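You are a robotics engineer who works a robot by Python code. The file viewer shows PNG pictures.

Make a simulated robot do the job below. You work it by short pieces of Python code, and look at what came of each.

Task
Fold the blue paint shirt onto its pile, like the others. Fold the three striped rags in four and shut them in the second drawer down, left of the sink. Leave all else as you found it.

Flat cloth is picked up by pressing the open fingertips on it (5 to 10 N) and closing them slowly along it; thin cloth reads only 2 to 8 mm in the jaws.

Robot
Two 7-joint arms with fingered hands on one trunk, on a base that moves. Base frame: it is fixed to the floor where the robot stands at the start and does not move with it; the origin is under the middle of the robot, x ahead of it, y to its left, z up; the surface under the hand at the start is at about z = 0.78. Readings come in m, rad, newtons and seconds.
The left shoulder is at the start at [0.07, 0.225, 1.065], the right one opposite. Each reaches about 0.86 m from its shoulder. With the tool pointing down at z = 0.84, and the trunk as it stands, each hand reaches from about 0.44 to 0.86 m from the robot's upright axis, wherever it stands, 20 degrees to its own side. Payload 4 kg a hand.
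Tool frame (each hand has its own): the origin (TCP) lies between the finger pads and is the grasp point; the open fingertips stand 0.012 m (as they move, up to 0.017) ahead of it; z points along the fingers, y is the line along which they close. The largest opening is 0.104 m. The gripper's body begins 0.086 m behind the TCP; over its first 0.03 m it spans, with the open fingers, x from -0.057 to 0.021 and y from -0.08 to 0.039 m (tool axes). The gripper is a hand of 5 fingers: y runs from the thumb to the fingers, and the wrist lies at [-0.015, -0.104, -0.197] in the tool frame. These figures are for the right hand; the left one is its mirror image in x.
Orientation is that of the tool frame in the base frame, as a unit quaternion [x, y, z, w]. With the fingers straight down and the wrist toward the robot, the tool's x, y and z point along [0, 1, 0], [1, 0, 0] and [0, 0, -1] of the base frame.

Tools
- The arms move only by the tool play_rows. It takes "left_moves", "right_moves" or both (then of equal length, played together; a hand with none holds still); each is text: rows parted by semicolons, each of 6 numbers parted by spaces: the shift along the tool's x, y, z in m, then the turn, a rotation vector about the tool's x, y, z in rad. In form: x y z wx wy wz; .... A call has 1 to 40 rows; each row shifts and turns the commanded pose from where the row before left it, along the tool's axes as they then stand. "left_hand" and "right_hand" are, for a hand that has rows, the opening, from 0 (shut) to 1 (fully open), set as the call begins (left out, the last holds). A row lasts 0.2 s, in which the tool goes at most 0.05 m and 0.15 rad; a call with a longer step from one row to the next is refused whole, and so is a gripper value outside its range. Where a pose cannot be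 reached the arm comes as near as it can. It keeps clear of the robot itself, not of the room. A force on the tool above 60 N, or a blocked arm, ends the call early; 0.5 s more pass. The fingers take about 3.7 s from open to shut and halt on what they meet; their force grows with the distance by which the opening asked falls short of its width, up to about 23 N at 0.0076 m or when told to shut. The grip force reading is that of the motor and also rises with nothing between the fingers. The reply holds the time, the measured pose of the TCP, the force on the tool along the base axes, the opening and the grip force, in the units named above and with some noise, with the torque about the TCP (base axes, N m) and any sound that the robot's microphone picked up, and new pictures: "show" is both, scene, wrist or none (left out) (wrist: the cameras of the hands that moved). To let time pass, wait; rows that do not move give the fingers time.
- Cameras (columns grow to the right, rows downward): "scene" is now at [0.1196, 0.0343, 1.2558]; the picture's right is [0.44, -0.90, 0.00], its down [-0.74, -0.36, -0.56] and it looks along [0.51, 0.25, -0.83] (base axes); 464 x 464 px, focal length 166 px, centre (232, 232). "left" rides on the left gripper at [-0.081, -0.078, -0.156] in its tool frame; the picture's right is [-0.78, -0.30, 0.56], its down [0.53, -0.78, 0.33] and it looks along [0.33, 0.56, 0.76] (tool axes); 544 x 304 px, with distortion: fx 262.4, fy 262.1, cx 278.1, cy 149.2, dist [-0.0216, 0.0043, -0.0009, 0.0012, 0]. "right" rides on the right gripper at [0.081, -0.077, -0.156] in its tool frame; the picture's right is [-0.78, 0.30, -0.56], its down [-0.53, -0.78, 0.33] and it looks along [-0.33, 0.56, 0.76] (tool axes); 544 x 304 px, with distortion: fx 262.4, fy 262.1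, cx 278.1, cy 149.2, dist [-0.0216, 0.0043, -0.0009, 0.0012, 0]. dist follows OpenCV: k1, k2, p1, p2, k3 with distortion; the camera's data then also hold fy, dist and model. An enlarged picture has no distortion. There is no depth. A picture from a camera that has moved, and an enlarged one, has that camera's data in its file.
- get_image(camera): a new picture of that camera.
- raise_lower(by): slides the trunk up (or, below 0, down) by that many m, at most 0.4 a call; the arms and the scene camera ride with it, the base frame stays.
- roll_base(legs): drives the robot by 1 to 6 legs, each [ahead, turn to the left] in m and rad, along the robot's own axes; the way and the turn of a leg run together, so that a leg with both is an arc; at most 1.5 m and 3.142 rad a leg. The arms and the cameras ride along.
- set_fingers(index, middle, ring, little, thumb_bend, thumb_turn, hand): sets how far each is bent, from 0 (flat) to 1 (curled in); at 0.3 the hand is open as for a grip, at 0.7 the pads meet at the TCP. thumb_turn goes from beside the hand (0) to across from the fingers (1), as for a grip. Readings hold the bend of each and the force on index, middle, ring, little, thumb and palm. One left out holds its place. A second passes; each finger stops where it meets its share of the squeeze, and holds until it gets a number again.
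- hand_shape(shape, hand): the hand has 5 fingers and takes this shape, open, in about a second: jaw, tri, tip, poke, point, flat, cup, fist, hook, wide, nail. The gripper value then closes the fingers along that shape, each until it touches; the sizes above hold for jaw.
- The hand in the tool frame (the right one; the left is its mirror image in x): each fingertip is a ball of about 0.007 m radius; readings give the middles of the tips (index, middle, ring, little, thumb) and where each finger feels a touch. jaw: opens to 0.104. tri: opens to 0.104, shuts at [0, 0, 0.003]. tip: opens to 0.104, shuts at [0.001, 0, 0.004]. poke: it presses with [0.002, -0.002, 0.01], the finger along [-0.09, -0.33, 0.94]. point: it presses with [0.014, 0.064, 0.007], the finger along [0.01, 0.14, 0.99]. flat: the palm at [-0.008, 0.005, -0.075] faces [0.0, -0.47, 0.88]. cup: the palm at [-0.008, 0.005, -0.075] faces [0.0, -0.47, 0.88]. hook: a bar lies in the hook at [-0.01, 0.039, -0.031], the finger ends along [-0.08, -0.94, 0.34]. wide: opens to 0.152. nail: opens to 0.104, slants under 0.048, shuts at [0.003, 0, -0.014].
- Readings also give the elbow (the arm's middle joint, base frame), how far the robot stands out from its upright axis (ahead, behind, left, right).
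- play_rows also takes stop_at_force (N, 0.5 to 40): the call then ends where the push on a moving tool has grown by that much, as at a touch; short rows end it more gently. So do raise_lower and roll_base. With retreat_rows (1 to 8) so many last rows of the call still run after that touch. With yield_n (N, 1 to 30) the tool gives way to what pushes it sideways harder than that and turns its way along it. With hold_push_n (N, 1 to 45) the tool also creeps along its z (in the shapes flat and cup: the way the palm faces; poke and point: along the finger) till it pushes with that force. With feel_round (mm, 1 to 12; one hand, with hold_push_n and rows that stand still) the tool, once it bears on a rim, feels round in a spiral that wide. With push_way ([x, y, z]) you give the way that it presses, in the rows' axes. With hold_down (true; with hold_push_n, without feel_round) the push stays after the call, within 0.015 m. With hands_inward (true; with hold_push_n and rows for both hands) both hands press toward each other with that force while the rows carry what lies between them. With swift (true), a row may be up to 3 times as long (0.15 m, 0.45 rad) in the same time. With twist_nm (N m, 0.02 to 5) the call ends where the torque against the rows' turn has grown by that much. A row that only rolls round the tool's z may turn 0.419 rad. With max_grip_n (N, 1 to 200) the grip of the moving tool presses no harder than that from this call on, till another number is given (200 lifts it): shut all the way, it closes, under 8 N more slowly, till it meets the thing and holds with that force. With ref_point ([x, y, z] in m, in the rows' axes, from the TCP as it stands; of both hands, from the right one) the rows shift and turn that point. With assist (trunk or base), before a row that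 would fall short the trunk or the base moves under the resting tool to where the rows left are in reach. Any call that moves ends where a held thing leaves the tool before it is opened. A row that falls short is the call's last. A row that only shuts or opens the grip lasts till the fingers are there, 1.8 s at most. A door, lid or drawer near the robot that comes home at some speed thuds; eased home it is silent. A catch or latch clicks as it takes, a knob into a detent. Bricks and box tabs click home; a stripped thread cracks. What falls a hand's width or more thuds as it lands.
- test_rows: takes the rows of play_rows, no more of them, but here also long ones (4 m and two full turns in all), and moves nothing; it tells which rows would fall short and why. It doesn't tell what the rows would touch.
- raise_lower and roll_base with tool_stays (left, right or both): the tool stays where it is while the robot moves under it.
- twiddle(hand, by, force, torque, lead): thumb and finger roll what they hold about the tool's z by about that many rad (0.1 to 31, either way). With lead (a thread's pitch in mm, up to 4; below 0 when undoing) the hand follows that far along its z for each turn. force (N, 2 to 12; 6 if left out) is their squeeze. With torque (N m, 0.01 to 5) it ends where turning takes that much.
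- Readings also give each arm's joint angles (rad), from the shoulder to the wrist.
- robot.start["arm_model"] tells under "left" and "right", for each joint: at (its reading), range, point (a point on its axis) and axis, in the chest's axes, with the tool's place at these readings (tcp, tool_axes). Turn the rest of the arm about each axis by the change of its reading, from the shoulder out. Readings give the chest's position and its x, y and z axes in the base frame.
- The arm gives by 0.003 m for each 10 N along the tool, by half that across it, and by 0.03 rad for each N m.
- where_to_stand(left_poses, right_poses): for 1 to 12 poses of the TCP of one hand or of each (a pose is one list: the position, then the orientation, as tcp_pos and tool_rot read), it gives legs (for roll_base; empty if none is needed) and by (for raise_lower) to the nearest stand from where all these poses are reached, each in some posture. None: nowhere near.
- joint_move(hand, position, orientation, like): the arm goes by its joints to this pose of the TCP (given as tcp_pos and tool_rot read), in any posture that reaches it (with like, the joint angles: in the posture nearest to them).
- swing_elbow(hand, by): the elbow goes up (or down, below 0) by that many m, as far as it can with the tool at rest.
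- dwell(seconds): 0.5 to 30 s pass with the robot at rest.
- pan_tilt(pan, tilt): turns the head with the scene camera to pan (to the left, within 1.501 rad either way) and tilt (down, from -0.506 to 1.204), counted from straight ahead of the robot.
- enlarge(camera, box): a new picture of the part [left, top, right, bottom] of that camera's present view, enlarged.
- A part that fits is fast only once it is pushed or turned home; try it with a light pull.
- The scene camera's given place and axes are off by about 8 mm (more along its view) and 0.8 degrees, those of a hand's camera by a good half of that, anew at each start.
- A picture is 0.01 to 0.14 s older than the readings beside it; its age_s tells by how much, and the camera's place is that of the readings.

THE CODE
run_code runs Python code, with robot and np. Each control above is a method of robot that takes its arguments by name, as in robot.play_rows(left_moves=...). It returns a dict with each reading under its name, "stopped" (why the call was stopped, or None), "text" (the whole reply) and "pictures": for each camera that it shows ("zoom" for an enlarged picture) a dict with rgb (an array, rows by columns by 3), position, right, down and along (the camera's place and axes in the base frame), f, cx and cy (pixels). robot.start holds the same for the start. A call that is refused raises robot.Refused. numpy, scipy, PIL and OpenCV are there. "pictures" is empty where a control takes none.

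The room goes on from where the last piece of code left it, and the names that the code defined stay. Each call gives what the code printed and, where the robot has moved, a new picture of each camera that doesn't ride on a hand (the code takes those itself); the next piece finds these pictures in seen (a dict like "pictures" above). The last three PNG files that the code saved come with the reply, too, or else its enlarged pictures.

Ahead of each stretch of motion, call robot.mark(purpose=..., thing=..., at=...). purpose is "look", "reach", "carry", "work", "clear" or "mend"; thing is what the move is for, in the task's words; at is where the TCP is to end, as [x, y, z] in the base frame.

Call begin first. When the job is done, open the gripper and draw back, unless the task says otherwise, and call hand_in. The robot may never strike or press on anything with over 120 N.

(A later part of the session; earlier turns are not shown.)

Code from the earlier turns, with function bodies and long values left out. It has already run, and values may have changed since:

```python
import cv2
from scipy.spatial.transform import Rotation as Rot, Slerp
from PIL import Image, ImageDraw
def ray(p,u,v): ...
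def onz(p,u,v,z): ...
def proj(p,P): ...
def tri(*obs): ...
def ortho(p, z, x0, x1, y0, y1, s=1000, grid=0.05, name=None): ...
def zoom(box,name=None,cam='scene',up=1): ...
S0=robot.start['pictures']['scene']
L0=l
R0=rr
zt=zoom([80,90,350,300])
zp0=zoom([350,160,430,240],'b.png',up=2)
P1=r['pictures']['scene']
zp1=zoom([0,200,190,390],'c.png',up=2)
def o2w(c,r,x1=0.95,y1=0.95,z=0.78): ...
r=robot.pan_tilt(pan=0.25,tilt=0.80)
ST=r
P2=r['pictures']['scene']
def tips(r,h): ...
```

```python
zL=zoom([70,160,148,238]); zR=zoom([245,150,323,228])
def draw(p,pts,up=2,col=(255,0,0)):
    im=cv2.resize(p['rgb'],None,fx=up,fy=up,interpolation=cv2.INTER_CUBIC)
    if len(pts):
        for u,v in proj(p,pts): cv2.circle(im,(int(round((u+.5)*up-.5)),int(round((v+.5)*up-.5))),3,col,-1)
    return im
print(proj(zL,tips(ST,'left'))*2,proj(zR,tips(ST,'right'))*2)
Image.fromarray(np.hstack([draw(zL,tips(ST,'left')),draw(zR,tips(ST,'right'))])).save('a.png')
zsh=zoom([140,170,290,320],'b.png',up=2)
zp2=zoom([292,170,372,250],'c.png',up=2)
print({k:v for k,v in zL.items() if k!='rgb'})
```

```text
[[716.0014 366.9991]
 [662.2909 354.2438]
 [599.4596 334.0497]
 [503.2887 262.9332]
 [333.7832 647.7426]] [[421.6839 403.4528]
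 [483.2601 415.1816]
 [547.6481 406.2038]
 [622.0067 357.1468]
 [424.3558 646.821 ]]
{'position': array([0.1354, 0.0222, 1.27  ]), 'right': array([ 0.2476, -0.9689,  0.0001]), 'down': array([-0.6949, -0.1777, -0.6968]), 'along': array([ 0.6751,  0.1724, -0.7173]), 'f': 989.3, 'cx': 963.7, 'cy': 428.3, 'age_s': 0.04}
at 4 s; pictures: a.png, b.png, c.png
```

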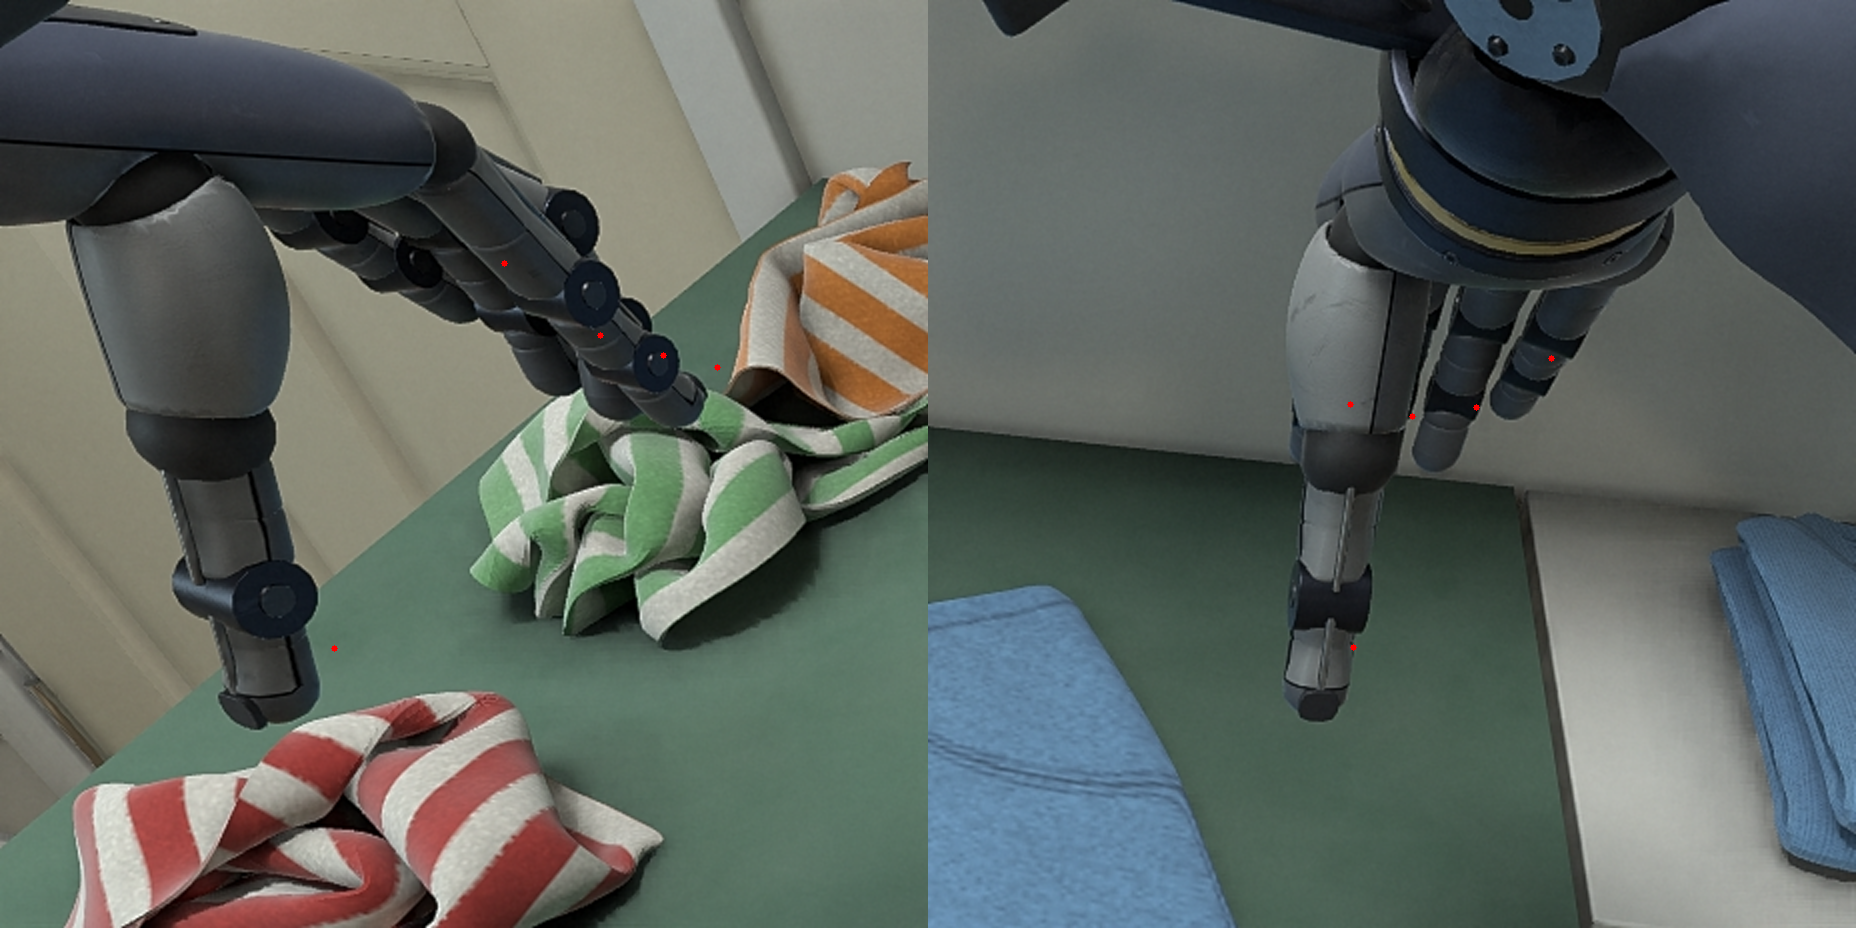

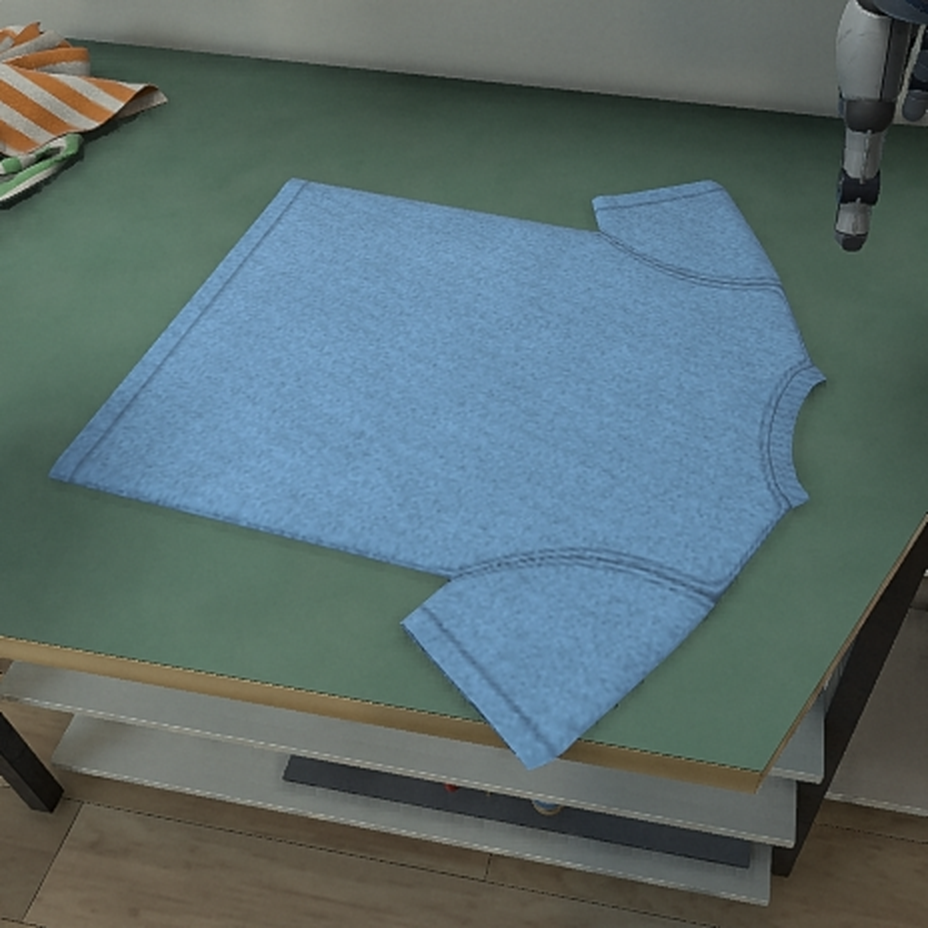

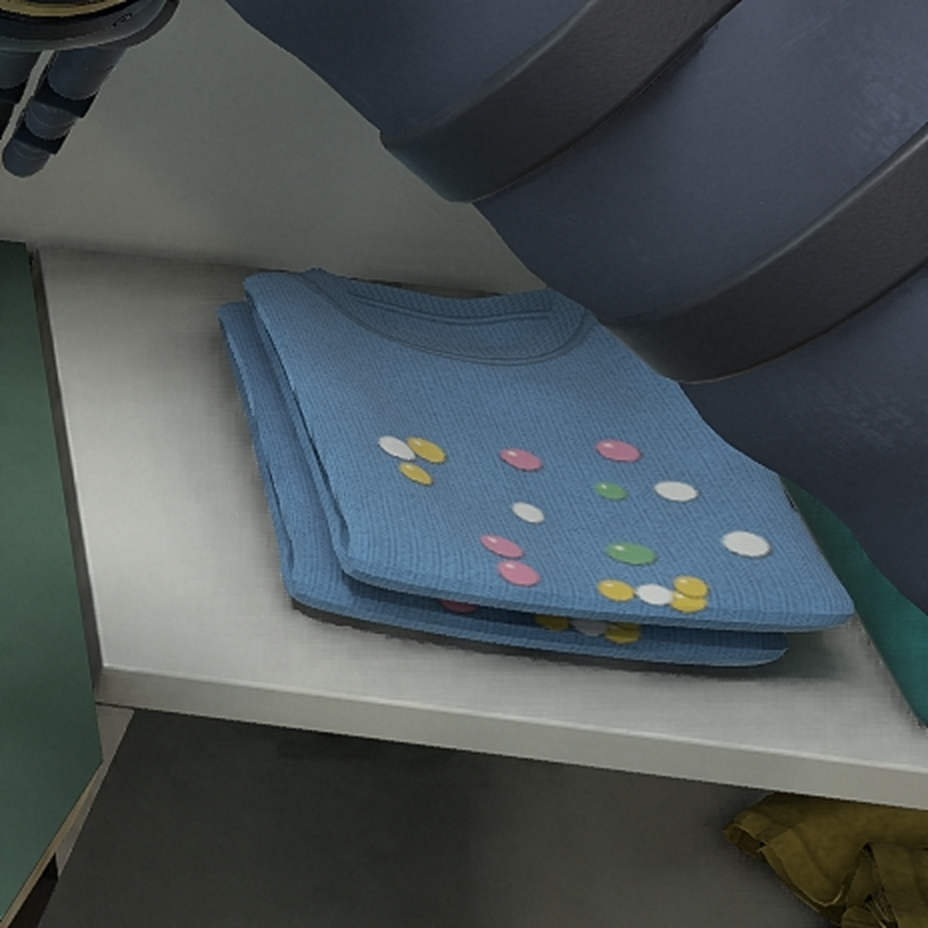

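```python
from scipy.optimize import least_squares
def corr(p,d):
    q=dict(p); R=np.array([p['right'],p['down'],p['along']],float).T
    U,_,Vt=np.linalg.svd(R); R=U@Vt
    q['position']=np.array(p['position'])+R@d[:3]
    R2=R@Rot.from_rotvec(d[3:6]).as_matrix()
    q['right'],q['down'],q['along']=R2.T
    return q
def h2(u,v,up=2): return ((u+.5)/up-.5,(v+.5)/up-.5)
TL=tips(ST,'left');TR=tips(ST,'right')
known=[('scene',zL,h2(282,690),TL[4],2.5),('scene',zL,h2(678,398),TL[0],2.5),('scene',zL,h2(612,393),TL[1],2.5),('scene',zL,h2(548,368),TL[2],2.5),('scene',zL,h2(452,297),TL[3],3),
       ('scene',zR,h2(390,690),TR[4],2.5),('scene',zR,h2(510,448),TR[2],2.5),('scene',zR,h2(585,396),TR[3],2.5),
       ('left',L0,h2(630,570),TL[4],2),('left',L0,h2(531,260),TL[0],1.5),('left',L0,h2(501,281),TL[1],1.5),('left',L0,h2(466,298),TL[2],1.5),
       ('right',R0,h2(485,585),TR[4],2),('right',R0,h2(579,274),TR[0],1.5),('right',R0,h2(609,295),TR[1],1.5),('right',R0,h2(643,312),TR[2],1.5)]
flat=[[('scene',zsh,h2(293,178),1),('left',L0,h2(588,117),1)],
      [('scene',zsh,h2(49,474),1),('left',L0,h2(735,403),1)],
      [('scene',zsh,h2(592,198),1),('right',R0,h2(305,96),1)],
      [('scene',zsh,h2(717,181),1.5),('right',R0,h2(440,130),1.5)],
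      [('scene',zsh,h2(599,232),1),('right',R0,h2(297,140),1)],
      [('scene',zsh,h2(826,380),1),('right',R0,h2(438,407),1)],
      [('scene',zsh,h2(809,499),1),('right',R0,h2(363,557),1)]]
free=[[('scene',zp0,h2(264,353),1),('scene',zp1,h2(254,425),1),('scene',zp2,h2(394,447),1)],
      [('scene',zp0,h2(281,386),1),('scene',zp1,h2(276,427),1),('scene',zp2,h2(415,473),1)],
      [('scene',zp0,h2(376,515),1),('scene',zp1,h2(366,418),1),('scene',zp2,h2(518,573),1)],
      [('scene',zp0,h2(670,521),1),('scene',zp2,h2(745,544),1)],
      [('scene',zp1,h2(203,645),1),('scene',zp2,h2(105,665),1),('right',R0,h2(578,409),1.5)]]
CAMS=['scene','left','right']
CAL={c:np.zeros(6) for c in CAMS}
def bundle(known,flat,free,zprior=(0.783,0.01)):
    x0=[0]*18+[zprior[0]]
    for o in flat: x0+=list(onz(o[0][1],*o[0][2],0.78)[:2])
    for o in free: x0+=list(tri(*[(p,*uv) for c,p,uv,s in o])[0])
    def f(x):
        D={c:x[6*i:6*i+6] for i,c in enumerate(CAMS)};res=[]
        for c in CAMS:
            k=1 if c=='scene' else .55
            res+=list(D[c][:3]/(np.array([.006,.006,.01])*k))+list(D[c][3:]/(0.012*k))
        res.append((x[18]-zprior[0])/zprior[1])
        for c,p,uv,P,s in known: res+=list((proj(corr(p,D[c]),P)[0]-uv)/s)
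        i=19
        for o in flat:
            P=[x[i],x[i+1],x[18]];i+=2
            for c,p,uv,s in o: res+=list((proj(corr(p,D[c]),P)[0]-uv)/s)
        for o in free:
            P=x[i:i+3];i+=3
            for c,p,uv,s in o: res+=list((proj(corr(p,D[c]),P)[0]-uv)/s)
        return np.array(res)
    s=least_squares(f,np.array(x0,float),x_scale=0.01,loss='soft_l1')
    return s
s=bundle(known,flat,free)
sd=np.sqrt(np.diag(np.linalg.inv(s.jac.T@s.jac)))
print(s.x[:18].reshape(3,6),s.x[18],sd[:19]);print(np.round(s.fun,1))
print(s.x[19:33].reshape(-1,2),s.x[33:].reshape(-1,3))
for i,c in enumerate(CAMS): CAL[c]=s.x[6*i:6*i+6].copy()
def C(p,c='scene'): return corr(p,CAL[c])
```

```text
[[ 0.0009 -0.0084  0.0005  0.003   0.0153  0.0002]
 [-0.0002  0.0035  0.0078 -0.0017  0.0008  0.005 ]
 [ 0.0013 -0.0029  0.002   0.0033 -0.0043  0.0031]] 0.7798556008655405 [0.0019 0.0017 0.0008 0.0029 0.0028 0.001  0.0013 0.0014 0.0023 0.0051
 0.0053 0.0069 0.0015 0.0016 0.0023 0.0061 0.0054 0.0052 0.0025]
[ 0.2 -1.4  0.   0.2  1.3  0.  -0.1  1.1  1.4 -0.3  0.1  0.8  0.4 -0.9
  0.4  0.5 -0.6  0.5 -0.3 -0.9  0.2 -1.6  0.8  0.7 -0.9  0.7  0.   0.2
 -0.  -0.3 -0.3  0.1 -0.6 -0.2  0.3 -0.5 -0.4  0.5  0.2  0.1 -0.3  0.1
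  0.5  0.9 -1.  -0.   0.2 -0.3  0.8  0.2  0.1 -0.4  0.1  0.1 -0.5  0.6
 -0.1 -0.2  0.8 -0.1  0.9  0.3 -0.4 -0.2 -0.5  0.   0.4  0.9 -0.2 -0.7
 -0.1  0.1  0.3 -0.1 -0.2  0.5 -0.4 -0.5  0.1 -0.2  0.1  0.1  0.5  0.4
 -0.3 -0.1  0.1 -0.1 -0.   0.1 -0.1  0.1  0.1  0.2  0.3 -0.1 -0.3  0.1
  0.2 -0.2 -0.2 -0.4 -0.7 -0.3  0.5  0.6  0. ]
[[ 0.7896  0.4133]
 [ 0.4594  0.4244]
 [ 0.8227  0.1648]
 [ 0.8771  0.0701]
 [ 0.7831  0.1485]
 [ 0.6601 -0.0355]
 [ 0.5554 -0.0327]] [[ 0.8225 -0.25    0.8208]
 [ 0.806  -0.2547  0.8214]
 [ 0.759  -0.2844  0.8176]
 [ 0.7885 -0.364   0.8239]
 [ 0.719  -0.1506  0.7759]]
at 4 s; pictures: none, as the robot has not moved
```

```python
zt2=zoom([36,100,316,380])
ortho(C(zt2),0.778,0.28,1.05,-0.2,0.9,name='a.png')
im1=ortho(C(zp0),0.821,0.66,1.02,-0.5,-0.12,s=2000); im2=ortho(C(zp2),0.821,0.66,1.02,-0.5,-0.12,s=2000)
Image.fromarray(np.hstack([im1,im2])).save('b.png')
print('wall shelf left front corner',tri((C(S0),590/3,197/3),(C(P2),308/2,243/2)))
print('bracket',tri((C(S0),688/3,235/3),(C(R0,'right'),1014/2,172/2)))
for x in (0.75,0.8,0.85):
    for (u,v) in [(308,252),(560,270),(920,293)]:
        o,d=ray(C(P2),u/2,v/2); print(x,o+d*(x-o[0])/d[0])
    o,d=ray(C(R0,'right'),928/2,2); print(' R',o+d*(x-o[0])/d[0])
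    o,d=ray(C(R0,'right'),1086/2,240/2); print(' R',o+d*(x-o[0])/d[0])
```

```text
wall shelf left front corner (array([0.886 , 0.5508, 1.0902]), [0.0005, 0.0005])
bracket (array([0.4111, 0.1766, 1.1746]), [0.0131, 0.0131])
0.75 [0.75   0.4597 1.1102]
0.75 [0.75   0.0128 1.115 ]
0.75 [ 0.75   -0.4606  1.1233]
 R [ 0.75   -0.0396  1.1072]
 R [ 0.75   -0.1771  1.1028]
0.8 [0.8    0.4957 1.0967]
0.8 [0.8    0.012  1.1018]
0.8 [ 0.8    -0.5004  1.1108]
 R [ 0.8    -0.0638  1.1001]
 R [ 0.8    -0.2334  1.0947]
0.85 [0.85   0.5316 1.0831]
0.85 [0.85   0.0111 1.0887]
0.85 [ 0.85   -0.5401  1.0983]
 R [ 0.85   -0.0879  1.093 ]
 R [ 0.85   -0.2896  1.0865]
at 4 s; pictures: a.png, b.png
```

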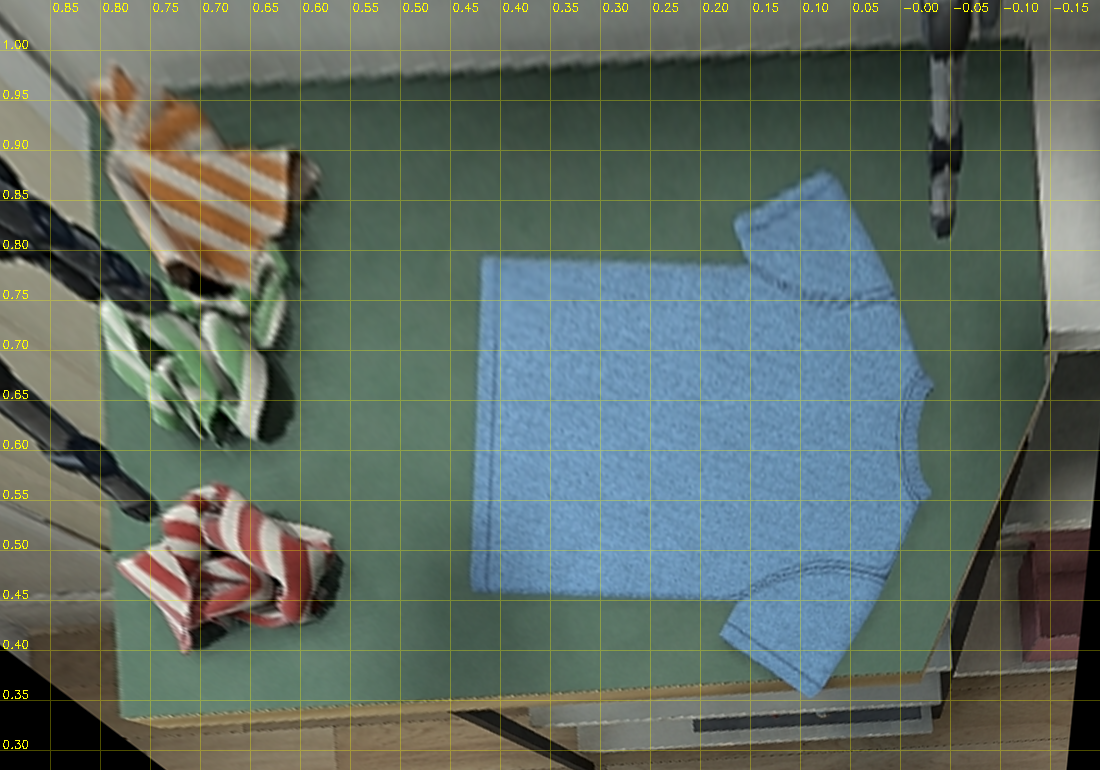

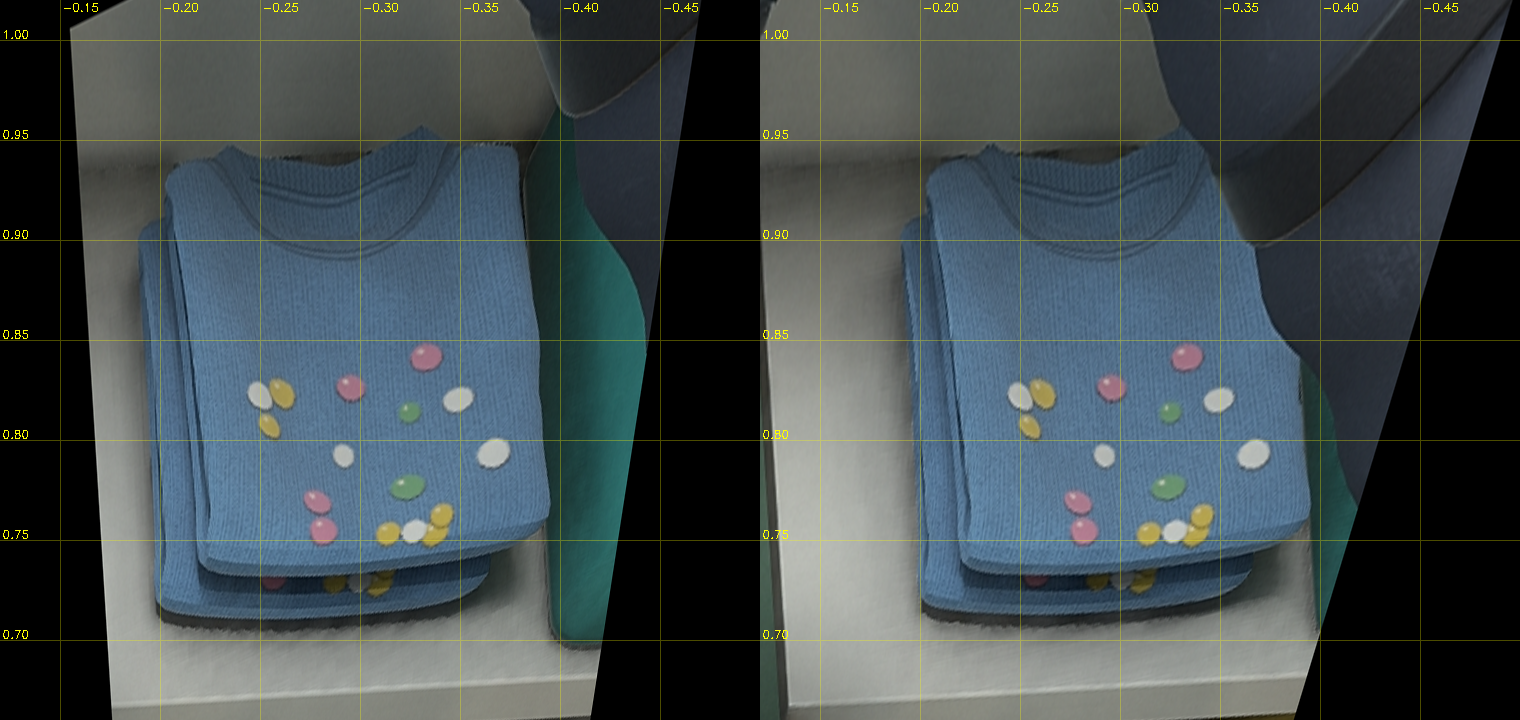

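```python
AM=robot.start['arm_model']
def fk(h,q,full=False):
    m=AM[h];R=np.eye(3);t=np.zeros(3);pts=[];axs=[]
    for a,p,q0,qi in zip(m['axis'],m['point'],m['at'],q):
        a=np.array(a);a=a/np.linalg.norm(a);p=np.array(p)
        pts.append(R@p+t);axs.append(R@a)
        Ri=Rot.from_rotvec(a*(qi-q0)).as_matrix()
        t=t+R@(p-Ri@p);R=R@Ri
    T=R@np.array(m['tool_axes']).T
    P=R@np.array(m['tcp'])+t
    return (P,T,np.array(pts),np.array(axs)) if full else (P,T)
def ik(h,P,T,q0,iters=80,margin=0.04):
    rg=np.array(AM[h]['range']);lo=rg[:,0]+margin;hi=rg[:,1]-margin;q=np.clip(np.array(q0,float),lo,hi)
    for i in range(iters):
        p,R,pts,axs=fk(h,q,True)
        e=np.r_[P-p,0.3*Rot.from_matrix(T@R.T).as_rotvec()]
        if np.linalg.norm(e)<3e-4: break
        J=np.vstack([np.cross(axs,p-pts).T,0.3*axs.T]);act=np.ones(7,bool)
        for k in range(3):
            Ja=J*act
            dq=Ja.T@np.linalg.solve(Ja@Ja.T+1e-3*np.eye(6),e)
            bad=((q<=lo+1e-9)&(dq<0))|((q>=hi-1e-9)&(dq>0))
            if not bad.any():break
            act&=~bad
        m=np.abs(dq).max()
        if m>0.25:dq*=0.25/m
        q=np.clip(q+dq,lo,hi)
    return q,np.linalg.norm(e)
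RD=np.array([[0,1,0],[1,0,0],[0,0,-1.]]).T
def ori(yaw=0,pitch=0,roll=0):
    # degrees. yaw: about base z (thumb->fingers line from +x); pitch>0: fingertips lean toward tool +y; roll>0: fingertips lean toward tool +x
    return Rot.from_euler('z',yaw,degrees=True).as_matrix()@RD@Rot.from_euler('x',-pitch,degrees=True).as_matrix()@Rot.from_euler('y',roll,degrees=True).as_matrix()
print(ori(0,30)[:,2],ori(0,0,30)[:,2])
def tochest(P,T,base,cz):
    Rz=Rot.from_euler('z',-base[2]).as_matrix()
    return Rz@(np.array(P)-np.array([base[0],base[1],cz])),Rz@T
def reach(h,P,T,base=(0,0,0),cz=1.065,q0=None):
    p,t=tochest(P,T,base,cz)
    q,e=ik(h,p,t,AM[h]['at'] if q0 is None else q0)
    return q,e
poses=[('left',(0.775,0.395,0.79),ori(0)),('left',(0.66,0.40,0.80),ori(0,20)),('right',(0.85,0.09,0.79),ori(20)),('right',(0.56,0.10,0.80),ori(20,20)),
('left',(0.475,0.405,0.79),ori(0)),('left',(0.59,0.40,0.8),ori(0)),('right',(0.39,0.11,0.79),ori(25)),('right',(0.39,0.11,0.79),ori(60)),('right',(0.66,0.10,0.8),ori(25)),('right',(0.61,0.0,0.79),ori(90)),('right',(0.62,0.40,0.8),ori(90))]
for base,cz in [((0,0,0),1.065),((0,0,0.35),1.065),((0,0,0.35),1.15),((0.04,0.01,0.35),1.15),((0.04,0.01,0.35),1.22),((0.0,0.2,0),1.15)]:
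    print(base,cz)
    for h,P,T in poses:
        q,e=reach(h,P,T,base,cz); print('  ',h,P,np.round(q,2),round(e,4), np.round(fk(h,q,True)[2][3]+[0,0,cz],2))
```

```text
[ 0.5    0.    -0.866] [ 0.     0.5   -0.866]
(0, 0, 0) 1.065
   left (0.775, 0.395, 0.79) [ 1.25  0.42 -0.59  0.44  0.8  -0.99 -0.18] 0.0002 [0.37 0.35 0.99]
   left (0.66, 0.4, 0.8) [ 0.49  0.79 -0.24  1.58  0.66 -0.91  0.23] 0.0002 [0.2  0.46 0.87]
   right (0.85, 0.09, 0.79) [ 1.41 -0.33 -1.38  0.07  1.24 -0.68  0.11] 0.0893 [ 0.37 -0.1   1.02]
   right (0.56, 0.1, 0.8) [ 1.11  0.22 -1.43  1.76  0.22 -1.27  1.22] 0.0002 [ 0.36 -0.28  0.92]
   left (0.475, 0.405, 0.79) [ 0.02  0.88  0.19  2.05  0.83 -1.41  0.25] 0.0001 [0.09 0.48 0.86]
   left (0.59, 0.4, 0.8) [ 0.58  0.92 -0.34  1.66  0.85 -1.29  0.28] 0.0 [0.2  0.48 0.9 ]
   right (0.39, 0.11, 0.79) [ 1.11  0.12 -1.46  2.04  0.54 -1.67  1.3 ] 0.0 [ 0.37 -0.24  0.92]
   right (0.39, 0.11, 0.79) [ 1.08  0.26 -1.36  2.02  0.8  -1.29  0.61] 0.0 [ 0.36 -0.29  0.92]
   right (0.66, 0.1, 0.8) [ 1.26 -0.   -1.25  1.06  0.79 -1.14  0.61] 0.0 [ 0.39 -0.21  0.97]
   right (0.61, 0.0, 0.79) [ 1.2   0.24 -1.1   1.05  1.58 -1.29 -0.92] 0.0 [ 0.38 -0.29  0.96]
   right (0.62, 0.4, 0.8) [ 1.46 -0.36 -1.71  0.68  1.94 -0.67 -0.65] 0.1352 [ 0.37 -0.09  1.03]
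(0, 0, 0.35) 1.065
   left (0.775, 0.395, 0.79) [ 1.36 -0.   -0.94  0.26  1.   -0.79 -0.17] 0.0662 [0.4  0.21 1.01]
   left (0.66, 0.4, 0.8) [ 0.92  0.39 -0.69  1.21  0.67 -0.82  0.12] 0.0 [0.33 0.34 0.89]
   right (0.85, 0.09, 0.79) [ 1.42  0.05 -1.03  0.12  0.97 -0.81  0.09] 0.0157 [ 0.4  -0.22  1.02]
   right (0.56, 0.1, 0.8) [ 1.03  0.65 -1.34  2.07  0.17 -1.44  1.36] 0.0 [ 0.31 -0.41  0.93]
   left (0.475, 0.405, 0.79) [ 0.71  0.71 -0.6   1.79  0.81 -1.34  0.29] 0.0001 [0.25 0.43 0.88]
   left (0.59, 0.4, 0.8) [ 0.99  0.45 -0.73  1.31  0.79 -1.25  0.16] 0.0001 [0.33 0.36 0.91]
   right (0.39, 0.11, 0.79) [ 1.04  0.46 -1.38  2.3   0.5  -1.83  1.48] 0.0001 [ 0.33 -0.35  0.91]
   right (0.39, 0.11, 0.79) [ 0.99  0.65 -1.26  2.3   0.71 -1.37  0.82] 0.0001 [ 0.3  -0.41  0.92]
   right (0.66, 0.1, 0.8) [ 1.15  0.54 -1.15  1.52  0.74 -1.28  0.82] 0.0 [ 0.34 -0.38  0.95]
   right (0.61, 0.0, 0.79) [ 1.04  0.83 -1.    1.5   1.62 -1.2  -0.73] 0.0002 [ 0.28 -0.46  0.95]
   right (0.62, 0.4, 0.8) [ 1.46 -0.36 -1.    0.07  1.48 -0.96 -0.99] 0.0433 [ 0.37 -0.09  1.04]
(0, 0, 0.35) 1.15
   left (0.775, 0.395, 0.79) [ 1.25  0.03 -1.14  0.3   1.14 -0.65 -0.13] 0.0733 [0.39 0.22 1.05]
   left (0.66, 0.4, 0.8) [ 0.83  0.34 -0.69  1.06  0.67 -0.63  0.04] 0.0002 [0.31 0.32 0.95]
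   right (0.85, 0.09, 0.79) [ 1.28  0.07 -1.13  0.18  1.02 -0.67  0.15] 0.0302 [ 0.39 -0.23  1.06]
   right (0.56, 0.1, 0.8) [ 0.89  0.63 -1.42  1.93 -0.01 -1.29  1.45] 0.0002 [ 0.29 -0.4   0.98]
   left (0.475, 0.405, 0.79) [ 0.55  0.64 -0.58  1.69  0.69 -1.17  0.21] 0.0001 [0.22 0.41 0.93]
   left (0.59, 0.4, 0.8) [ 0.87  0.41 -0.73  1.21  0.72 -1.09  0.11] 0.0002 [0.31 0.34 0.96]
   right (0.39, 0.11, 0.79) [ 0.89  0.49 -1.51  2.19  0.28 -1.65  1.48] 0.0001 [ 0.3  -0.36  0.96]
   right (0.39, 0.11, 0.79) [ 0.85  0.67 -1.39  2.18  0.5  -1.18  0.82] 0.0001 [ 0.28 -0.41  0.97]
   right (0.66, 0.1, 0.8) [ 1.04  0.52 -1.22  1.43  0.64 -1.11  0.86] 0.0003 [ 0.33 -0.37  1.01]
   right (0.61, 0.0, 0.79) [ 0.95  0.79 -1.09  1.4   1.62 -1.04 -0.85] 0.0001 [ 0.27 -0.45  1.02]
   right (0.62, 0.4, 0.8) [ 1.31 -0.36 -1.06  0.07  1.51 -0.84 -1.04] 0.0563 [ 0.36 -0.09  1.08]
(0.04, 0.01, 0.35) 1.15
   left (0.775, 0.395, 0.79) [ 1.25 -0.03 -0.82  0.18  0.92 -0.7  -0.26] 0.0447 [0.39 0.2  1.06]
   left (0.66, 0.4, 0.8) [ 0.71  0.41 -0.66  1.29  0.57 -0.71  0.15] 0.0001 [0.28 0.35 0.93]
   right (0.85, 0.09, 0.79) [ 1.23  0.16 -1.12  0.41  0.91 -0.78  0.29] 0.0002 [ 0.38 -0.26  1.05]
   right (0.56, 0.1, 0.8) [ 0.87  0.65 -1.48  2.05 -0.07 -1.39  1.51] 0.0 [ 0.28 -0.41  0.98]
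   left (0.475, 0.405, 0.79) [ 0.41  0.69 -0.5   1.85  0.67 -1.21  0.24] 0.0 [0.19 0.43 0.92]
   left (0.59, 0.4, 0.8) [ 0.76  0.49 -0.7   1.42  0.69 -1.15  0.19] 0.0003 [0.29 0.37 0.95]
   right (0.39, 0.11, 0.79) [ 0.88  0.47 -1.58  2.27  0.23 -1.75  1.56] 0.0 [ 0.3  -0.36  0.96]
   right (0.39, 0.11, 0.79) [ 0.83  0.67 -1.45  2.29  0.4  -1.25  0.91] 0.0 [ 0.27 -0.41  0.97]
   right (0.66, 0.1, 0.8) [ 1.    0.59 -1.24  1.61  0.59 -1.18  0.96] 0.0002 [ 0.31 -0.39  1.  ]
   right (0.61, 0.0, 0.79) [ 0.9   0.89 -1.11  1.59  1.59 -0.98 -0.75] 0.0001 [ 0.25 -0.47  1.02]
   right (0.62, 0.4, 0.8) [ 1.3  -0.36 -1.44  0.18  1.8  -0.84 -0.9 ] 0.0261 [ 0.36 -0.09  1.07]
(0.04, 0.01, 0.35) 1.22
   left (0.775, 0.395, 0.79) [ 1.16 -0.03 -0.93  0.17  1.03 -0.56 -0.27] 0.0887 [0.38 0.2  1.1 ]
   left (0.66, 0.4, 0.8) [ 0.66  0.35 -0.67  1.11  0.59 -0.53  0.06] 0.0001 [0.27 0.33 0.98]
   right (0.85, 0.09, 0.79) [ 1.18  0.04 -1.1   0.12  0.98 -0.57  0.13] 0.0139 [ 0.38 -0.22  1.1 ]
   right (0.56, 0.1, 0.8) [ 0.77  0.61 -1.52  1.89 -0.21 -1.27  1.59] 0.0002 [ 0.27 -0.4   1.02]
   left (0.475, 0.405, 0.79) [ 0.31  0.59 -0.47  1.72  0.58 -1.07  0.14] 0.0001 [0.17 0.4  0.96]
   left (0.59, 0.4, 0.8) [ 0.68  0.43 -0.69  1.29  0.64 -0.99  0.13] 0.0001 [0.27 0.35 0.99]
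   right (0.39, 0.11, 0.79) [ 0.76  0.48 -1.65  2.12  0.08 -1.58  1.58] 0.0001 [ 0.28 -0.36  1.  ]
   right (0.39, 0.11, 0.79) [ 0.73  0.66 -1.53  2.14  0.25 -1.09  0.92] 0.0 [ 0.25 -0.41  1.02]
   right (0.66, 0.1, 0.8) [ 0.92  0.55 -1.29  1.48  0.5  -1.03  0.99] 0.0001 [ 0.31 -0.38  1.05]
   right (0.61, 0.0, 0.79) [ 0.85  0.84 -1.2   1.45  1.62 -0.85 -0.88] 0.0 [ 0.25 -0.46  1.07]
   right (0.62, 0.4, 0.8) [ 1.18 -0.36 -1.42  0.15  1.78 -0.73 -0.98] 0.043 [ 0.35 -0.09  1.11]
(0.0, 0.2, 0) 1.15
   left (0.775, 0.395, 0.79) [ 1.09  0.18 -0.75  0.61  0.54 -0.92  0.31] 0.0003 [0.37 0.27 1.01]
   left (0.66, 0.4, 0.8) [ 0.5   0.47 -0.58  1.62  0.09 -0.96  0.68] 0.0001 [0.23 0.37 0.9 ]
   right (0.85, 0.09, 0.79) [ 1.28 -0.01 -1.2   0.19  1.27 -0.64 -0.22] 0.0946 [ 0.39 -0.2   1.06]
   right (0.56, 0.1, 0.8) [ 0.81  0.76 -1.29  1.93  0.13 -0.87  1.11] 0.0 [ 0.26 -0.44  0.98]
   left (0.475, 0.405, 0.79) [ 0.25  0.67 -0.54  2.14  0.31 -1.44  0.75] 0.0001 [0.15 0.42 0.9 ]
   left (0.59, 0.4, 0.8) [ 0.6   0.58 -0.68  1.74  0.42 -1.34  0.68] 0.0 [0.24 0.4  0.93]
   right (0.39, 0.11, 0.79) [ 0.79  0.82 -1.39  2.32  0.36 -1.28  1.07] 0.0 [ 0.24 -0.45  0.98]
   right (0.39, 0.11, 0.79) [ 0.81  0.91 -1.3   2.2   0.87 -0.92  0.23] 0.0003 [ 0.23 -0.47  1.  ]
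   right (0.66, 0.1, 0.8) [ 1.06  0.48 -1.22  1.33  0.87 -0.95  0.41] 0.0002 [ 0.34 -0.36  1.01]
   right (0.61, 0.0, 0.79) [ 1.06  0.56 -1.06  0.98  1.72 -1.32 -1.35] 0.0 [ 0.33 -0.39  1.02]
   right (0.62, 0.4, 0.8) [ 1.3  -0.36 -1.57  0.29  2.   -0.97 -1.15] 0.0235 [ 0.36 -0.09  1.07]
at 4 s; pictures: none, as the robot has not moved
```

```python
poses=[('left',(0.78,0.39,0.79),ori(0)),('left',(0.65,0.40,0.80),ori(0,20)),('right',(0.855,0.095,0.79),ori(25)),('right',(0.55,0.11,0.80),ori(-20,20)),
('left',(0.47,0.405,0.79),ori(0)),('left',(0.60,0.40,0.8),ori(0)),('right',(0.39,0.115,0.79),ori(25)),('right',(0.66,0.10,0.8),ori(0)),('right',(0.61,0.0,0.79),ori(70)),('right',(0.62,0.40,0.8),ori(70,15))]
for base,cz in [((0.1,0.2,0),1.065),((0.1,0.2,0),1.15),((0.12,0.22,0),1.15),((0.12,0.18,0.15),1.15),((0.1,0.15,0.2),1.12),((0.08,0.2,0.15),1.065)]:
    print(base,cz)
    for h,P,T in poses:
        q,e=reach(h,P,T,base,cz); print('  ',h,P,np.round(q,2),round(e,4), np.round(fk(h,q,True)[2][3]+[0,0,cz],2))
def pose7(P,T): return [float(v) for v in list(P)+list(Rot.from_matrix(T).as_quat())]
w=robot.where_to_stand(left_poses=[pose7(P,T) for h,P,T in poses if h=='left'],right_poses=[pose7(P,T) for h,P,T in poses if h=='right'])
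print(w)
w=robot.where_to_stand(left_poses=[pose7(P,T) for h,P,T in poses[:4] if h=='left'],right_poses=[pose7(P,T) for h,P,T in poses[:4] if h=='right'])
print(w)
w=robot.where_to_stand(left_poses=[pose7(P,T) for h,P,T in poses[4:8] if h=='left'],right_poses=[pose7(P,T) for h,P,T in poses[4:8] if h=='right'])
print(w)
```

```text
(0.1, 0.2, 0) 1.065
   left (0.78, 0.39, 0.79) [ 0.94  0.47 -0.76  1.42  0.55 -1.36  0.58] 0.0 [0.32 0.36 0.9 ]
   left (0.65, 0.4, 0.8) [ 0.39  0.67 -0.54  2.17  0.15 -1.31  0.78] 0.0001 [0.19 0.42 0.83]
   right (0.855, 0.095, 0.79) [ 1.27  0.25 -1.11  0.8   1.07 -0.99  0.05] 0.0003 [ 0.38 -0.29  0.98]
   right (0.55, 0.11, 0.8) [ 1.52  0.37 -1.97  2.28  0.52 -1.97  2.26] 0.0002 [ 0.38 -0.33  1.04]
   left (0.47, 0.405, 0.79) [ 0.28  0.78 -0.48  2.47  0.48 -1.74  0.87] 0.0336 [0.15 0.45 0.84]
   left (0.6, 0.4, 0.8) [ 0.61  0.75 -0.64  2.18  0.55 -1.63  0.85] 0.0 [0.23 0.44 0.87]
   right (0.39, 0.115, 0.79) [ 0.93  0.63 -1.37  2.47  0.57 -1.67  1.18] 0.067 [ 0.3 -0.4  0.9]
   right (0.66, 0.1, 0.8) [ 1.1   0.59 -1.2   1.89  0.63 -1.52  1.15] 0.0 [ 0.33 -0.39  0.94]
   right (0.61, 0.0, 0.79) [ 0.96  0.97 -1.    1.79  1.59 -1.13 -0.58] 0.0001 [ 0.24 -0.49  0.96]
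   right (0.62, 0.4, 0.8) [ 1.15  0.1  -1.33  1.44  1.07 -0.79  0.07] 0.0 [ 0.37 -0.24  0.93]
(0.1, 0.2, 0) 1.15
   left (0.78, 0.39, 0.79) [ 0.81  0.42 -0.74  1.31  0.45 -1.18  0.56] 0.0001 [0.3  0.35 0.95]
   left (0.65, 0.4, 0.8) [ 0.17  0.53 -0.46  2.03 -0.02 -1.08  0.69] 0.0001 [0.14 0.38 0.87]
   right (0.855, 0.095, 0.79) [ 1.18  0.17 -1.15  0.62  1.1  -0.81 -0.06] 0.0002 [ 0.38 -0.26  1.03]
   right (0.55, 0.11, 0.8) [ 0.91  0.47 -1.66  2.13 -0.07 -1.95  1.84] 0.0001 [ 0.31 -0.36  0.96]
   left (0.47, 0.405, 0.79) [-0.14  0.65 -0.37  2.45  0.14 -1.49  0.71] 0.0001 [0.05 0.42 0.88]
   left (0.6, 0.4, 0.8) [ 0.36  0.67 -0.59  2.08  0.35 -1.44  0.76] 0.0001 [0.18 0.42 0.91]
   right (0.39, 0.115, 0.79) [ 0.72  0.78 -1.6   2.47  0.11 -1.44  1.24] 0.0228 [ 0.23 -0.44  0.96]
   right (0.66, 0.1, 0.8) [ 0.97  0.58 -1.29  1.8   0.48 -1.35  1.19] 0.0001 [ 0.31 -0.39  0.99]
   right (0.61, 0.0, 0.79) [ 0.88  0.94 -1.13  1.69  1.57 -0.95 -0.69] 0.0001 [ 0.24 -0.48  1.02]
   right (0.62, 0.4, 0.8) [ 1.08  0.08 -1.48  1.32  1.07 -0.59  0.02] 0.0001 [ 0.36 -0.23  1.  ]
(0.12, 0.22, 0) 1.15
   left (0.78, 0.39, 0.79) [ 0.77  0.42 -0.76  1.41  0.42 -1.23  0.63] 0.0 [0.29 0.35 0.94]
   left (0.65, 0.4, 0.8) [ 0.15  0.52 -0.51  2.09 -0.09 -1.13  0.74] 0.0001 [0.13 0.38 0.86]
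   right (0.855, 0.095, 0.79) [ 1.14  0.31 -1.17  0.84  1.07 -0.84  0.05] 0.0001 [ 0.36 -0.31  1.02]
   right (0.55, 0.11, 0.8) [ 0.85  0.54 -1.64  2.21 -0.14 -1.97  1.81] 0.0003 [ 0.29 -0.38  0.96]
   left (0.47, 0.405, 0.79) [-0.13  0.63 -0.47  2.47  0.06 -1.52  0.76] 0.0073 [0.05 0.41 0.88]
   left (0.6, 0.4, 0.8) [ 0.35  0.65 -0.64  2.14  0.3  -1.49  0.81] 0.0 [0.18 0.41 0.9 ]
   right (0.39, 0.115, 0.79) [ 0.67  0.85 -1.62  2.47  0.05 -1.37  1.24] 0.0408 [ 0.21 -0.46  0.97]
   right (0.66, 0.1, 0.8) [ 0.94  0.66 -1.28  1.9   0.48 -1.36  1.21] 0.0002 [ 0.29 -0.41  0.99]
   right (0.61, 0.0, 0.79) [ 0.84  1.02 -1.12  1.75  1.6  -0.92 -0.72] 0.0001 [ 0.22 -0.5   1.03]
   right (0.62, 0.4, 0.8) [ 1.06  0.16 -1.48  1.46  0.98 -0.61  0.11] 0.0002 [ 0.36 -0.26  0.99]
(0.12, 0.18, 0.15) 1.15
   left (0.78, 0.39, 0.79) [ 0.87  0.29 -0.83  1.24  0.47 -1.15  0.51] 0.0 [0.32 0.31 0.95]
   left (0.65, 0.4, 0.8) [ 0.27  0.49 -0.59  1.98  0.03 -1.05  0.65] 0.0001 [0.17 0.37 0.87]
   right (0.855, 0.095, 0.79) [ 1.09  0.5  -1.16  1.06  0.97 -0.87  0.27] 0.0001 [ 0.34 -0.37  1.02]
   right (0.55, 0.11, 0.8) [ 1.47  0.29 -2.27  2.23  0.52 -1.97  2.64] 0.0001 [ 0.39 -0.31  1.1 ]
   left (0.47, 0.405, 0.79) [-0.02  0.65 -0.5   2.41  0.19 -1.47  0.65] 0.0 [0.08 0.42 0.88]
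   left (0.6, 0.4, 0.8) [ 0.46  0.59 -0.71  2.03  0.37 -1.42  0.7 ] 0.0 [0.21 0.4  0.91]
   right (0.39, 0.115, 0.79) [ 0.69  0.73 -1.74  2.47 -0.06 -1.6   1.45] 0.0459 [ 0.23 -0.43  0.95]
   right (0.66, 0.1, 0.8) [ 0.91  0.75 -1.27  1.98  0.45 -1.43  1.34] 0.0 [ 0.27 -0.44  1.  ]
   right (0.61, 0.0, 0.79) [ 0.77  1.19 -1.13  1.89  1.54 -0.79 -0.56] 0.0001 [ 0.17 -0.52  1.06]
   right (0.62, 0.4, 0.8) [ 1.03  0.24 -1.44  1.5   0.83 -0.64  0.28] 0.0001 [ 0.35 -0.28  0.99]
(0.1, 0.15, 0.2) 1.12
   left (0.78, 0.39, 0.79) [ 0.98  0.24 -0.83  1.09  0.55 -1.13  0.4 ] 0.0002 [0.35 0.29 0.95]
   left (0.65, 0.4, 0.8) [ 0.42  0.52 -0.63  1.92  0.17 -1.06  0.61] 0.0 [0.2  0.38 0.86]
   right (0.855, 0.095, 0.79) [ 1.13  0.49 -1.13  1.03  0.96 -0.93  0.28] 0.0001 [ 0.35 -0.36  1.  ]
   right (0.55, 0.11, 0.8) [ 1.54  0.3  -2.19  2.22  0.63 -1.97  2.6 ] 0.0002 [ 0.39 -0.31  1.1 ]
   left (0.47, 0.405, 0.79) [ 0.17  0.71 -0.51  2.37  0.37 -1.5   0.65] 0.0001 [0.13 0.43 0.87]
   left (0.6, 0.4, 0.8) [ 0.61  0.59 -0.73  1.95  0.49 -1.42  0.64] 0.0 [0.24 0.4  0.9 ]
   right (0.39, 0.115, 0.79) [ 0.81  0.61 -1.65  2.47  0.16 -1.75  1.48] 0.0498 [ 0.27 -0.4   0.92]
   right (0.66, 0.1, 0.8) [ 0.97  0.72 -1.24  1.96  0.51 -1.51  1.34] 0.0001 [ 0.29 -0.43  0.98]
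   right (0.61, 0.0, 0.79) [ 0.81  1.19 -1.08  1.92  1.51 -0.85 -0.45] 0.0002 [ 0.18 -0.52  1.03]
   right (0.62, 0.4, 0.8) [ 1.08  0.21 -1.38  1.45  0.88 -0.69  0.26] 0.0001 [ 0.36 -0.28  0.97]
(0.08, 0.2, 0.15) 1.065
   left (0.78, 0.39, 0.79) [ 1.08  0.21 -0.86  1.11  0.56 -1.24  0.49] 0.0003 [0.36 0.28 0.92]
   left (0.65, 0.4, 0.8) [ 0.61  0.52 -0.75  1.97  0.18 -1.25  0.75] 0.0001 [0.25 0.38 0.83]
   right (0.855, 0.095, 0.79) [ 1.23  0.46 -1.08  0.92  1.07 -1.    0.09] 0.0001 [ 0.36 -0.36  0.97]
   right (0.55, 0.11, 0.8) [ 1.57  0.54 -2.03  2.34  0.54 -1.97  2.33] 0.0001 [ 0.36 -0.38  1.06]
   left (0.47, 0.405, 0.79) [ 0.5   0.7  -0.72  2.43  0.45 -1.72  0.89] 0.0 [0.21 0.43 0.84]
   left (0.6, 0.4, 0.8) [ 0.79  0.55 -0.81  1.97  0.54 -1.58  0.77] 0.0 [0.28 0.39 0.87]
   right (0.39, 0.115, 0.79) [ 0.89  0.79 -1.29  2.47  0.61 -1.62  1.2 ] 0.0814 [ 0.27 -0.45  0.92]
   right (0.66, 0.1, 0.8) [ 1.05  0.78 -1.14  1.96  0.65 -1.51  1.18] 0.0001 [ 0.29 -0.44  0.95]
   right (0.61, 0.0, 0.79) [ 0.87  1.18 -0.95  1.83  1.67 -1.04 -0.6 ] 0.0002 [ 0.18 -0.52  0.98]
   right (0.62, 0.4, 0.8) [ 1.13  0.28 -1.28  1.53  1.04 -0.8   0.12] 0.0002 [ 0.36 -0.3   0.93]
{'stopped': None, 'text': 'legs: [[0.0, 0.588], [0.2704, 0.0], [0.0, -0.326]]\nby: 0.2', 'legs': [[0.0, 0.588], [0.2704, 0.0], [0.0, -0.326]], 'by': 0.2, 'pictures': {}}
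{'stopped': None, 'text': 'legs: [[0.0, 0.588], [0.2704, 0.0], [0.0, -0.588]]\nby: 0.1', 'legs': [[0.0, 0.588], [0.2704, 0.0], [0.0, -0.588]], 'by': 0.1, 'pictures': {}}
{'stopped': None, 'text': 'legs: [[0.0, 0.785], [0.1061, 0.0], [0.0, -0.785]]\nby: 0.0', 'legs': [[0.0, 0.785], [0.1061, 0.0], [0.0, -0.785]], 'by': 0.0, 'pictures': {}}
at 4 s; pictures: scene
```

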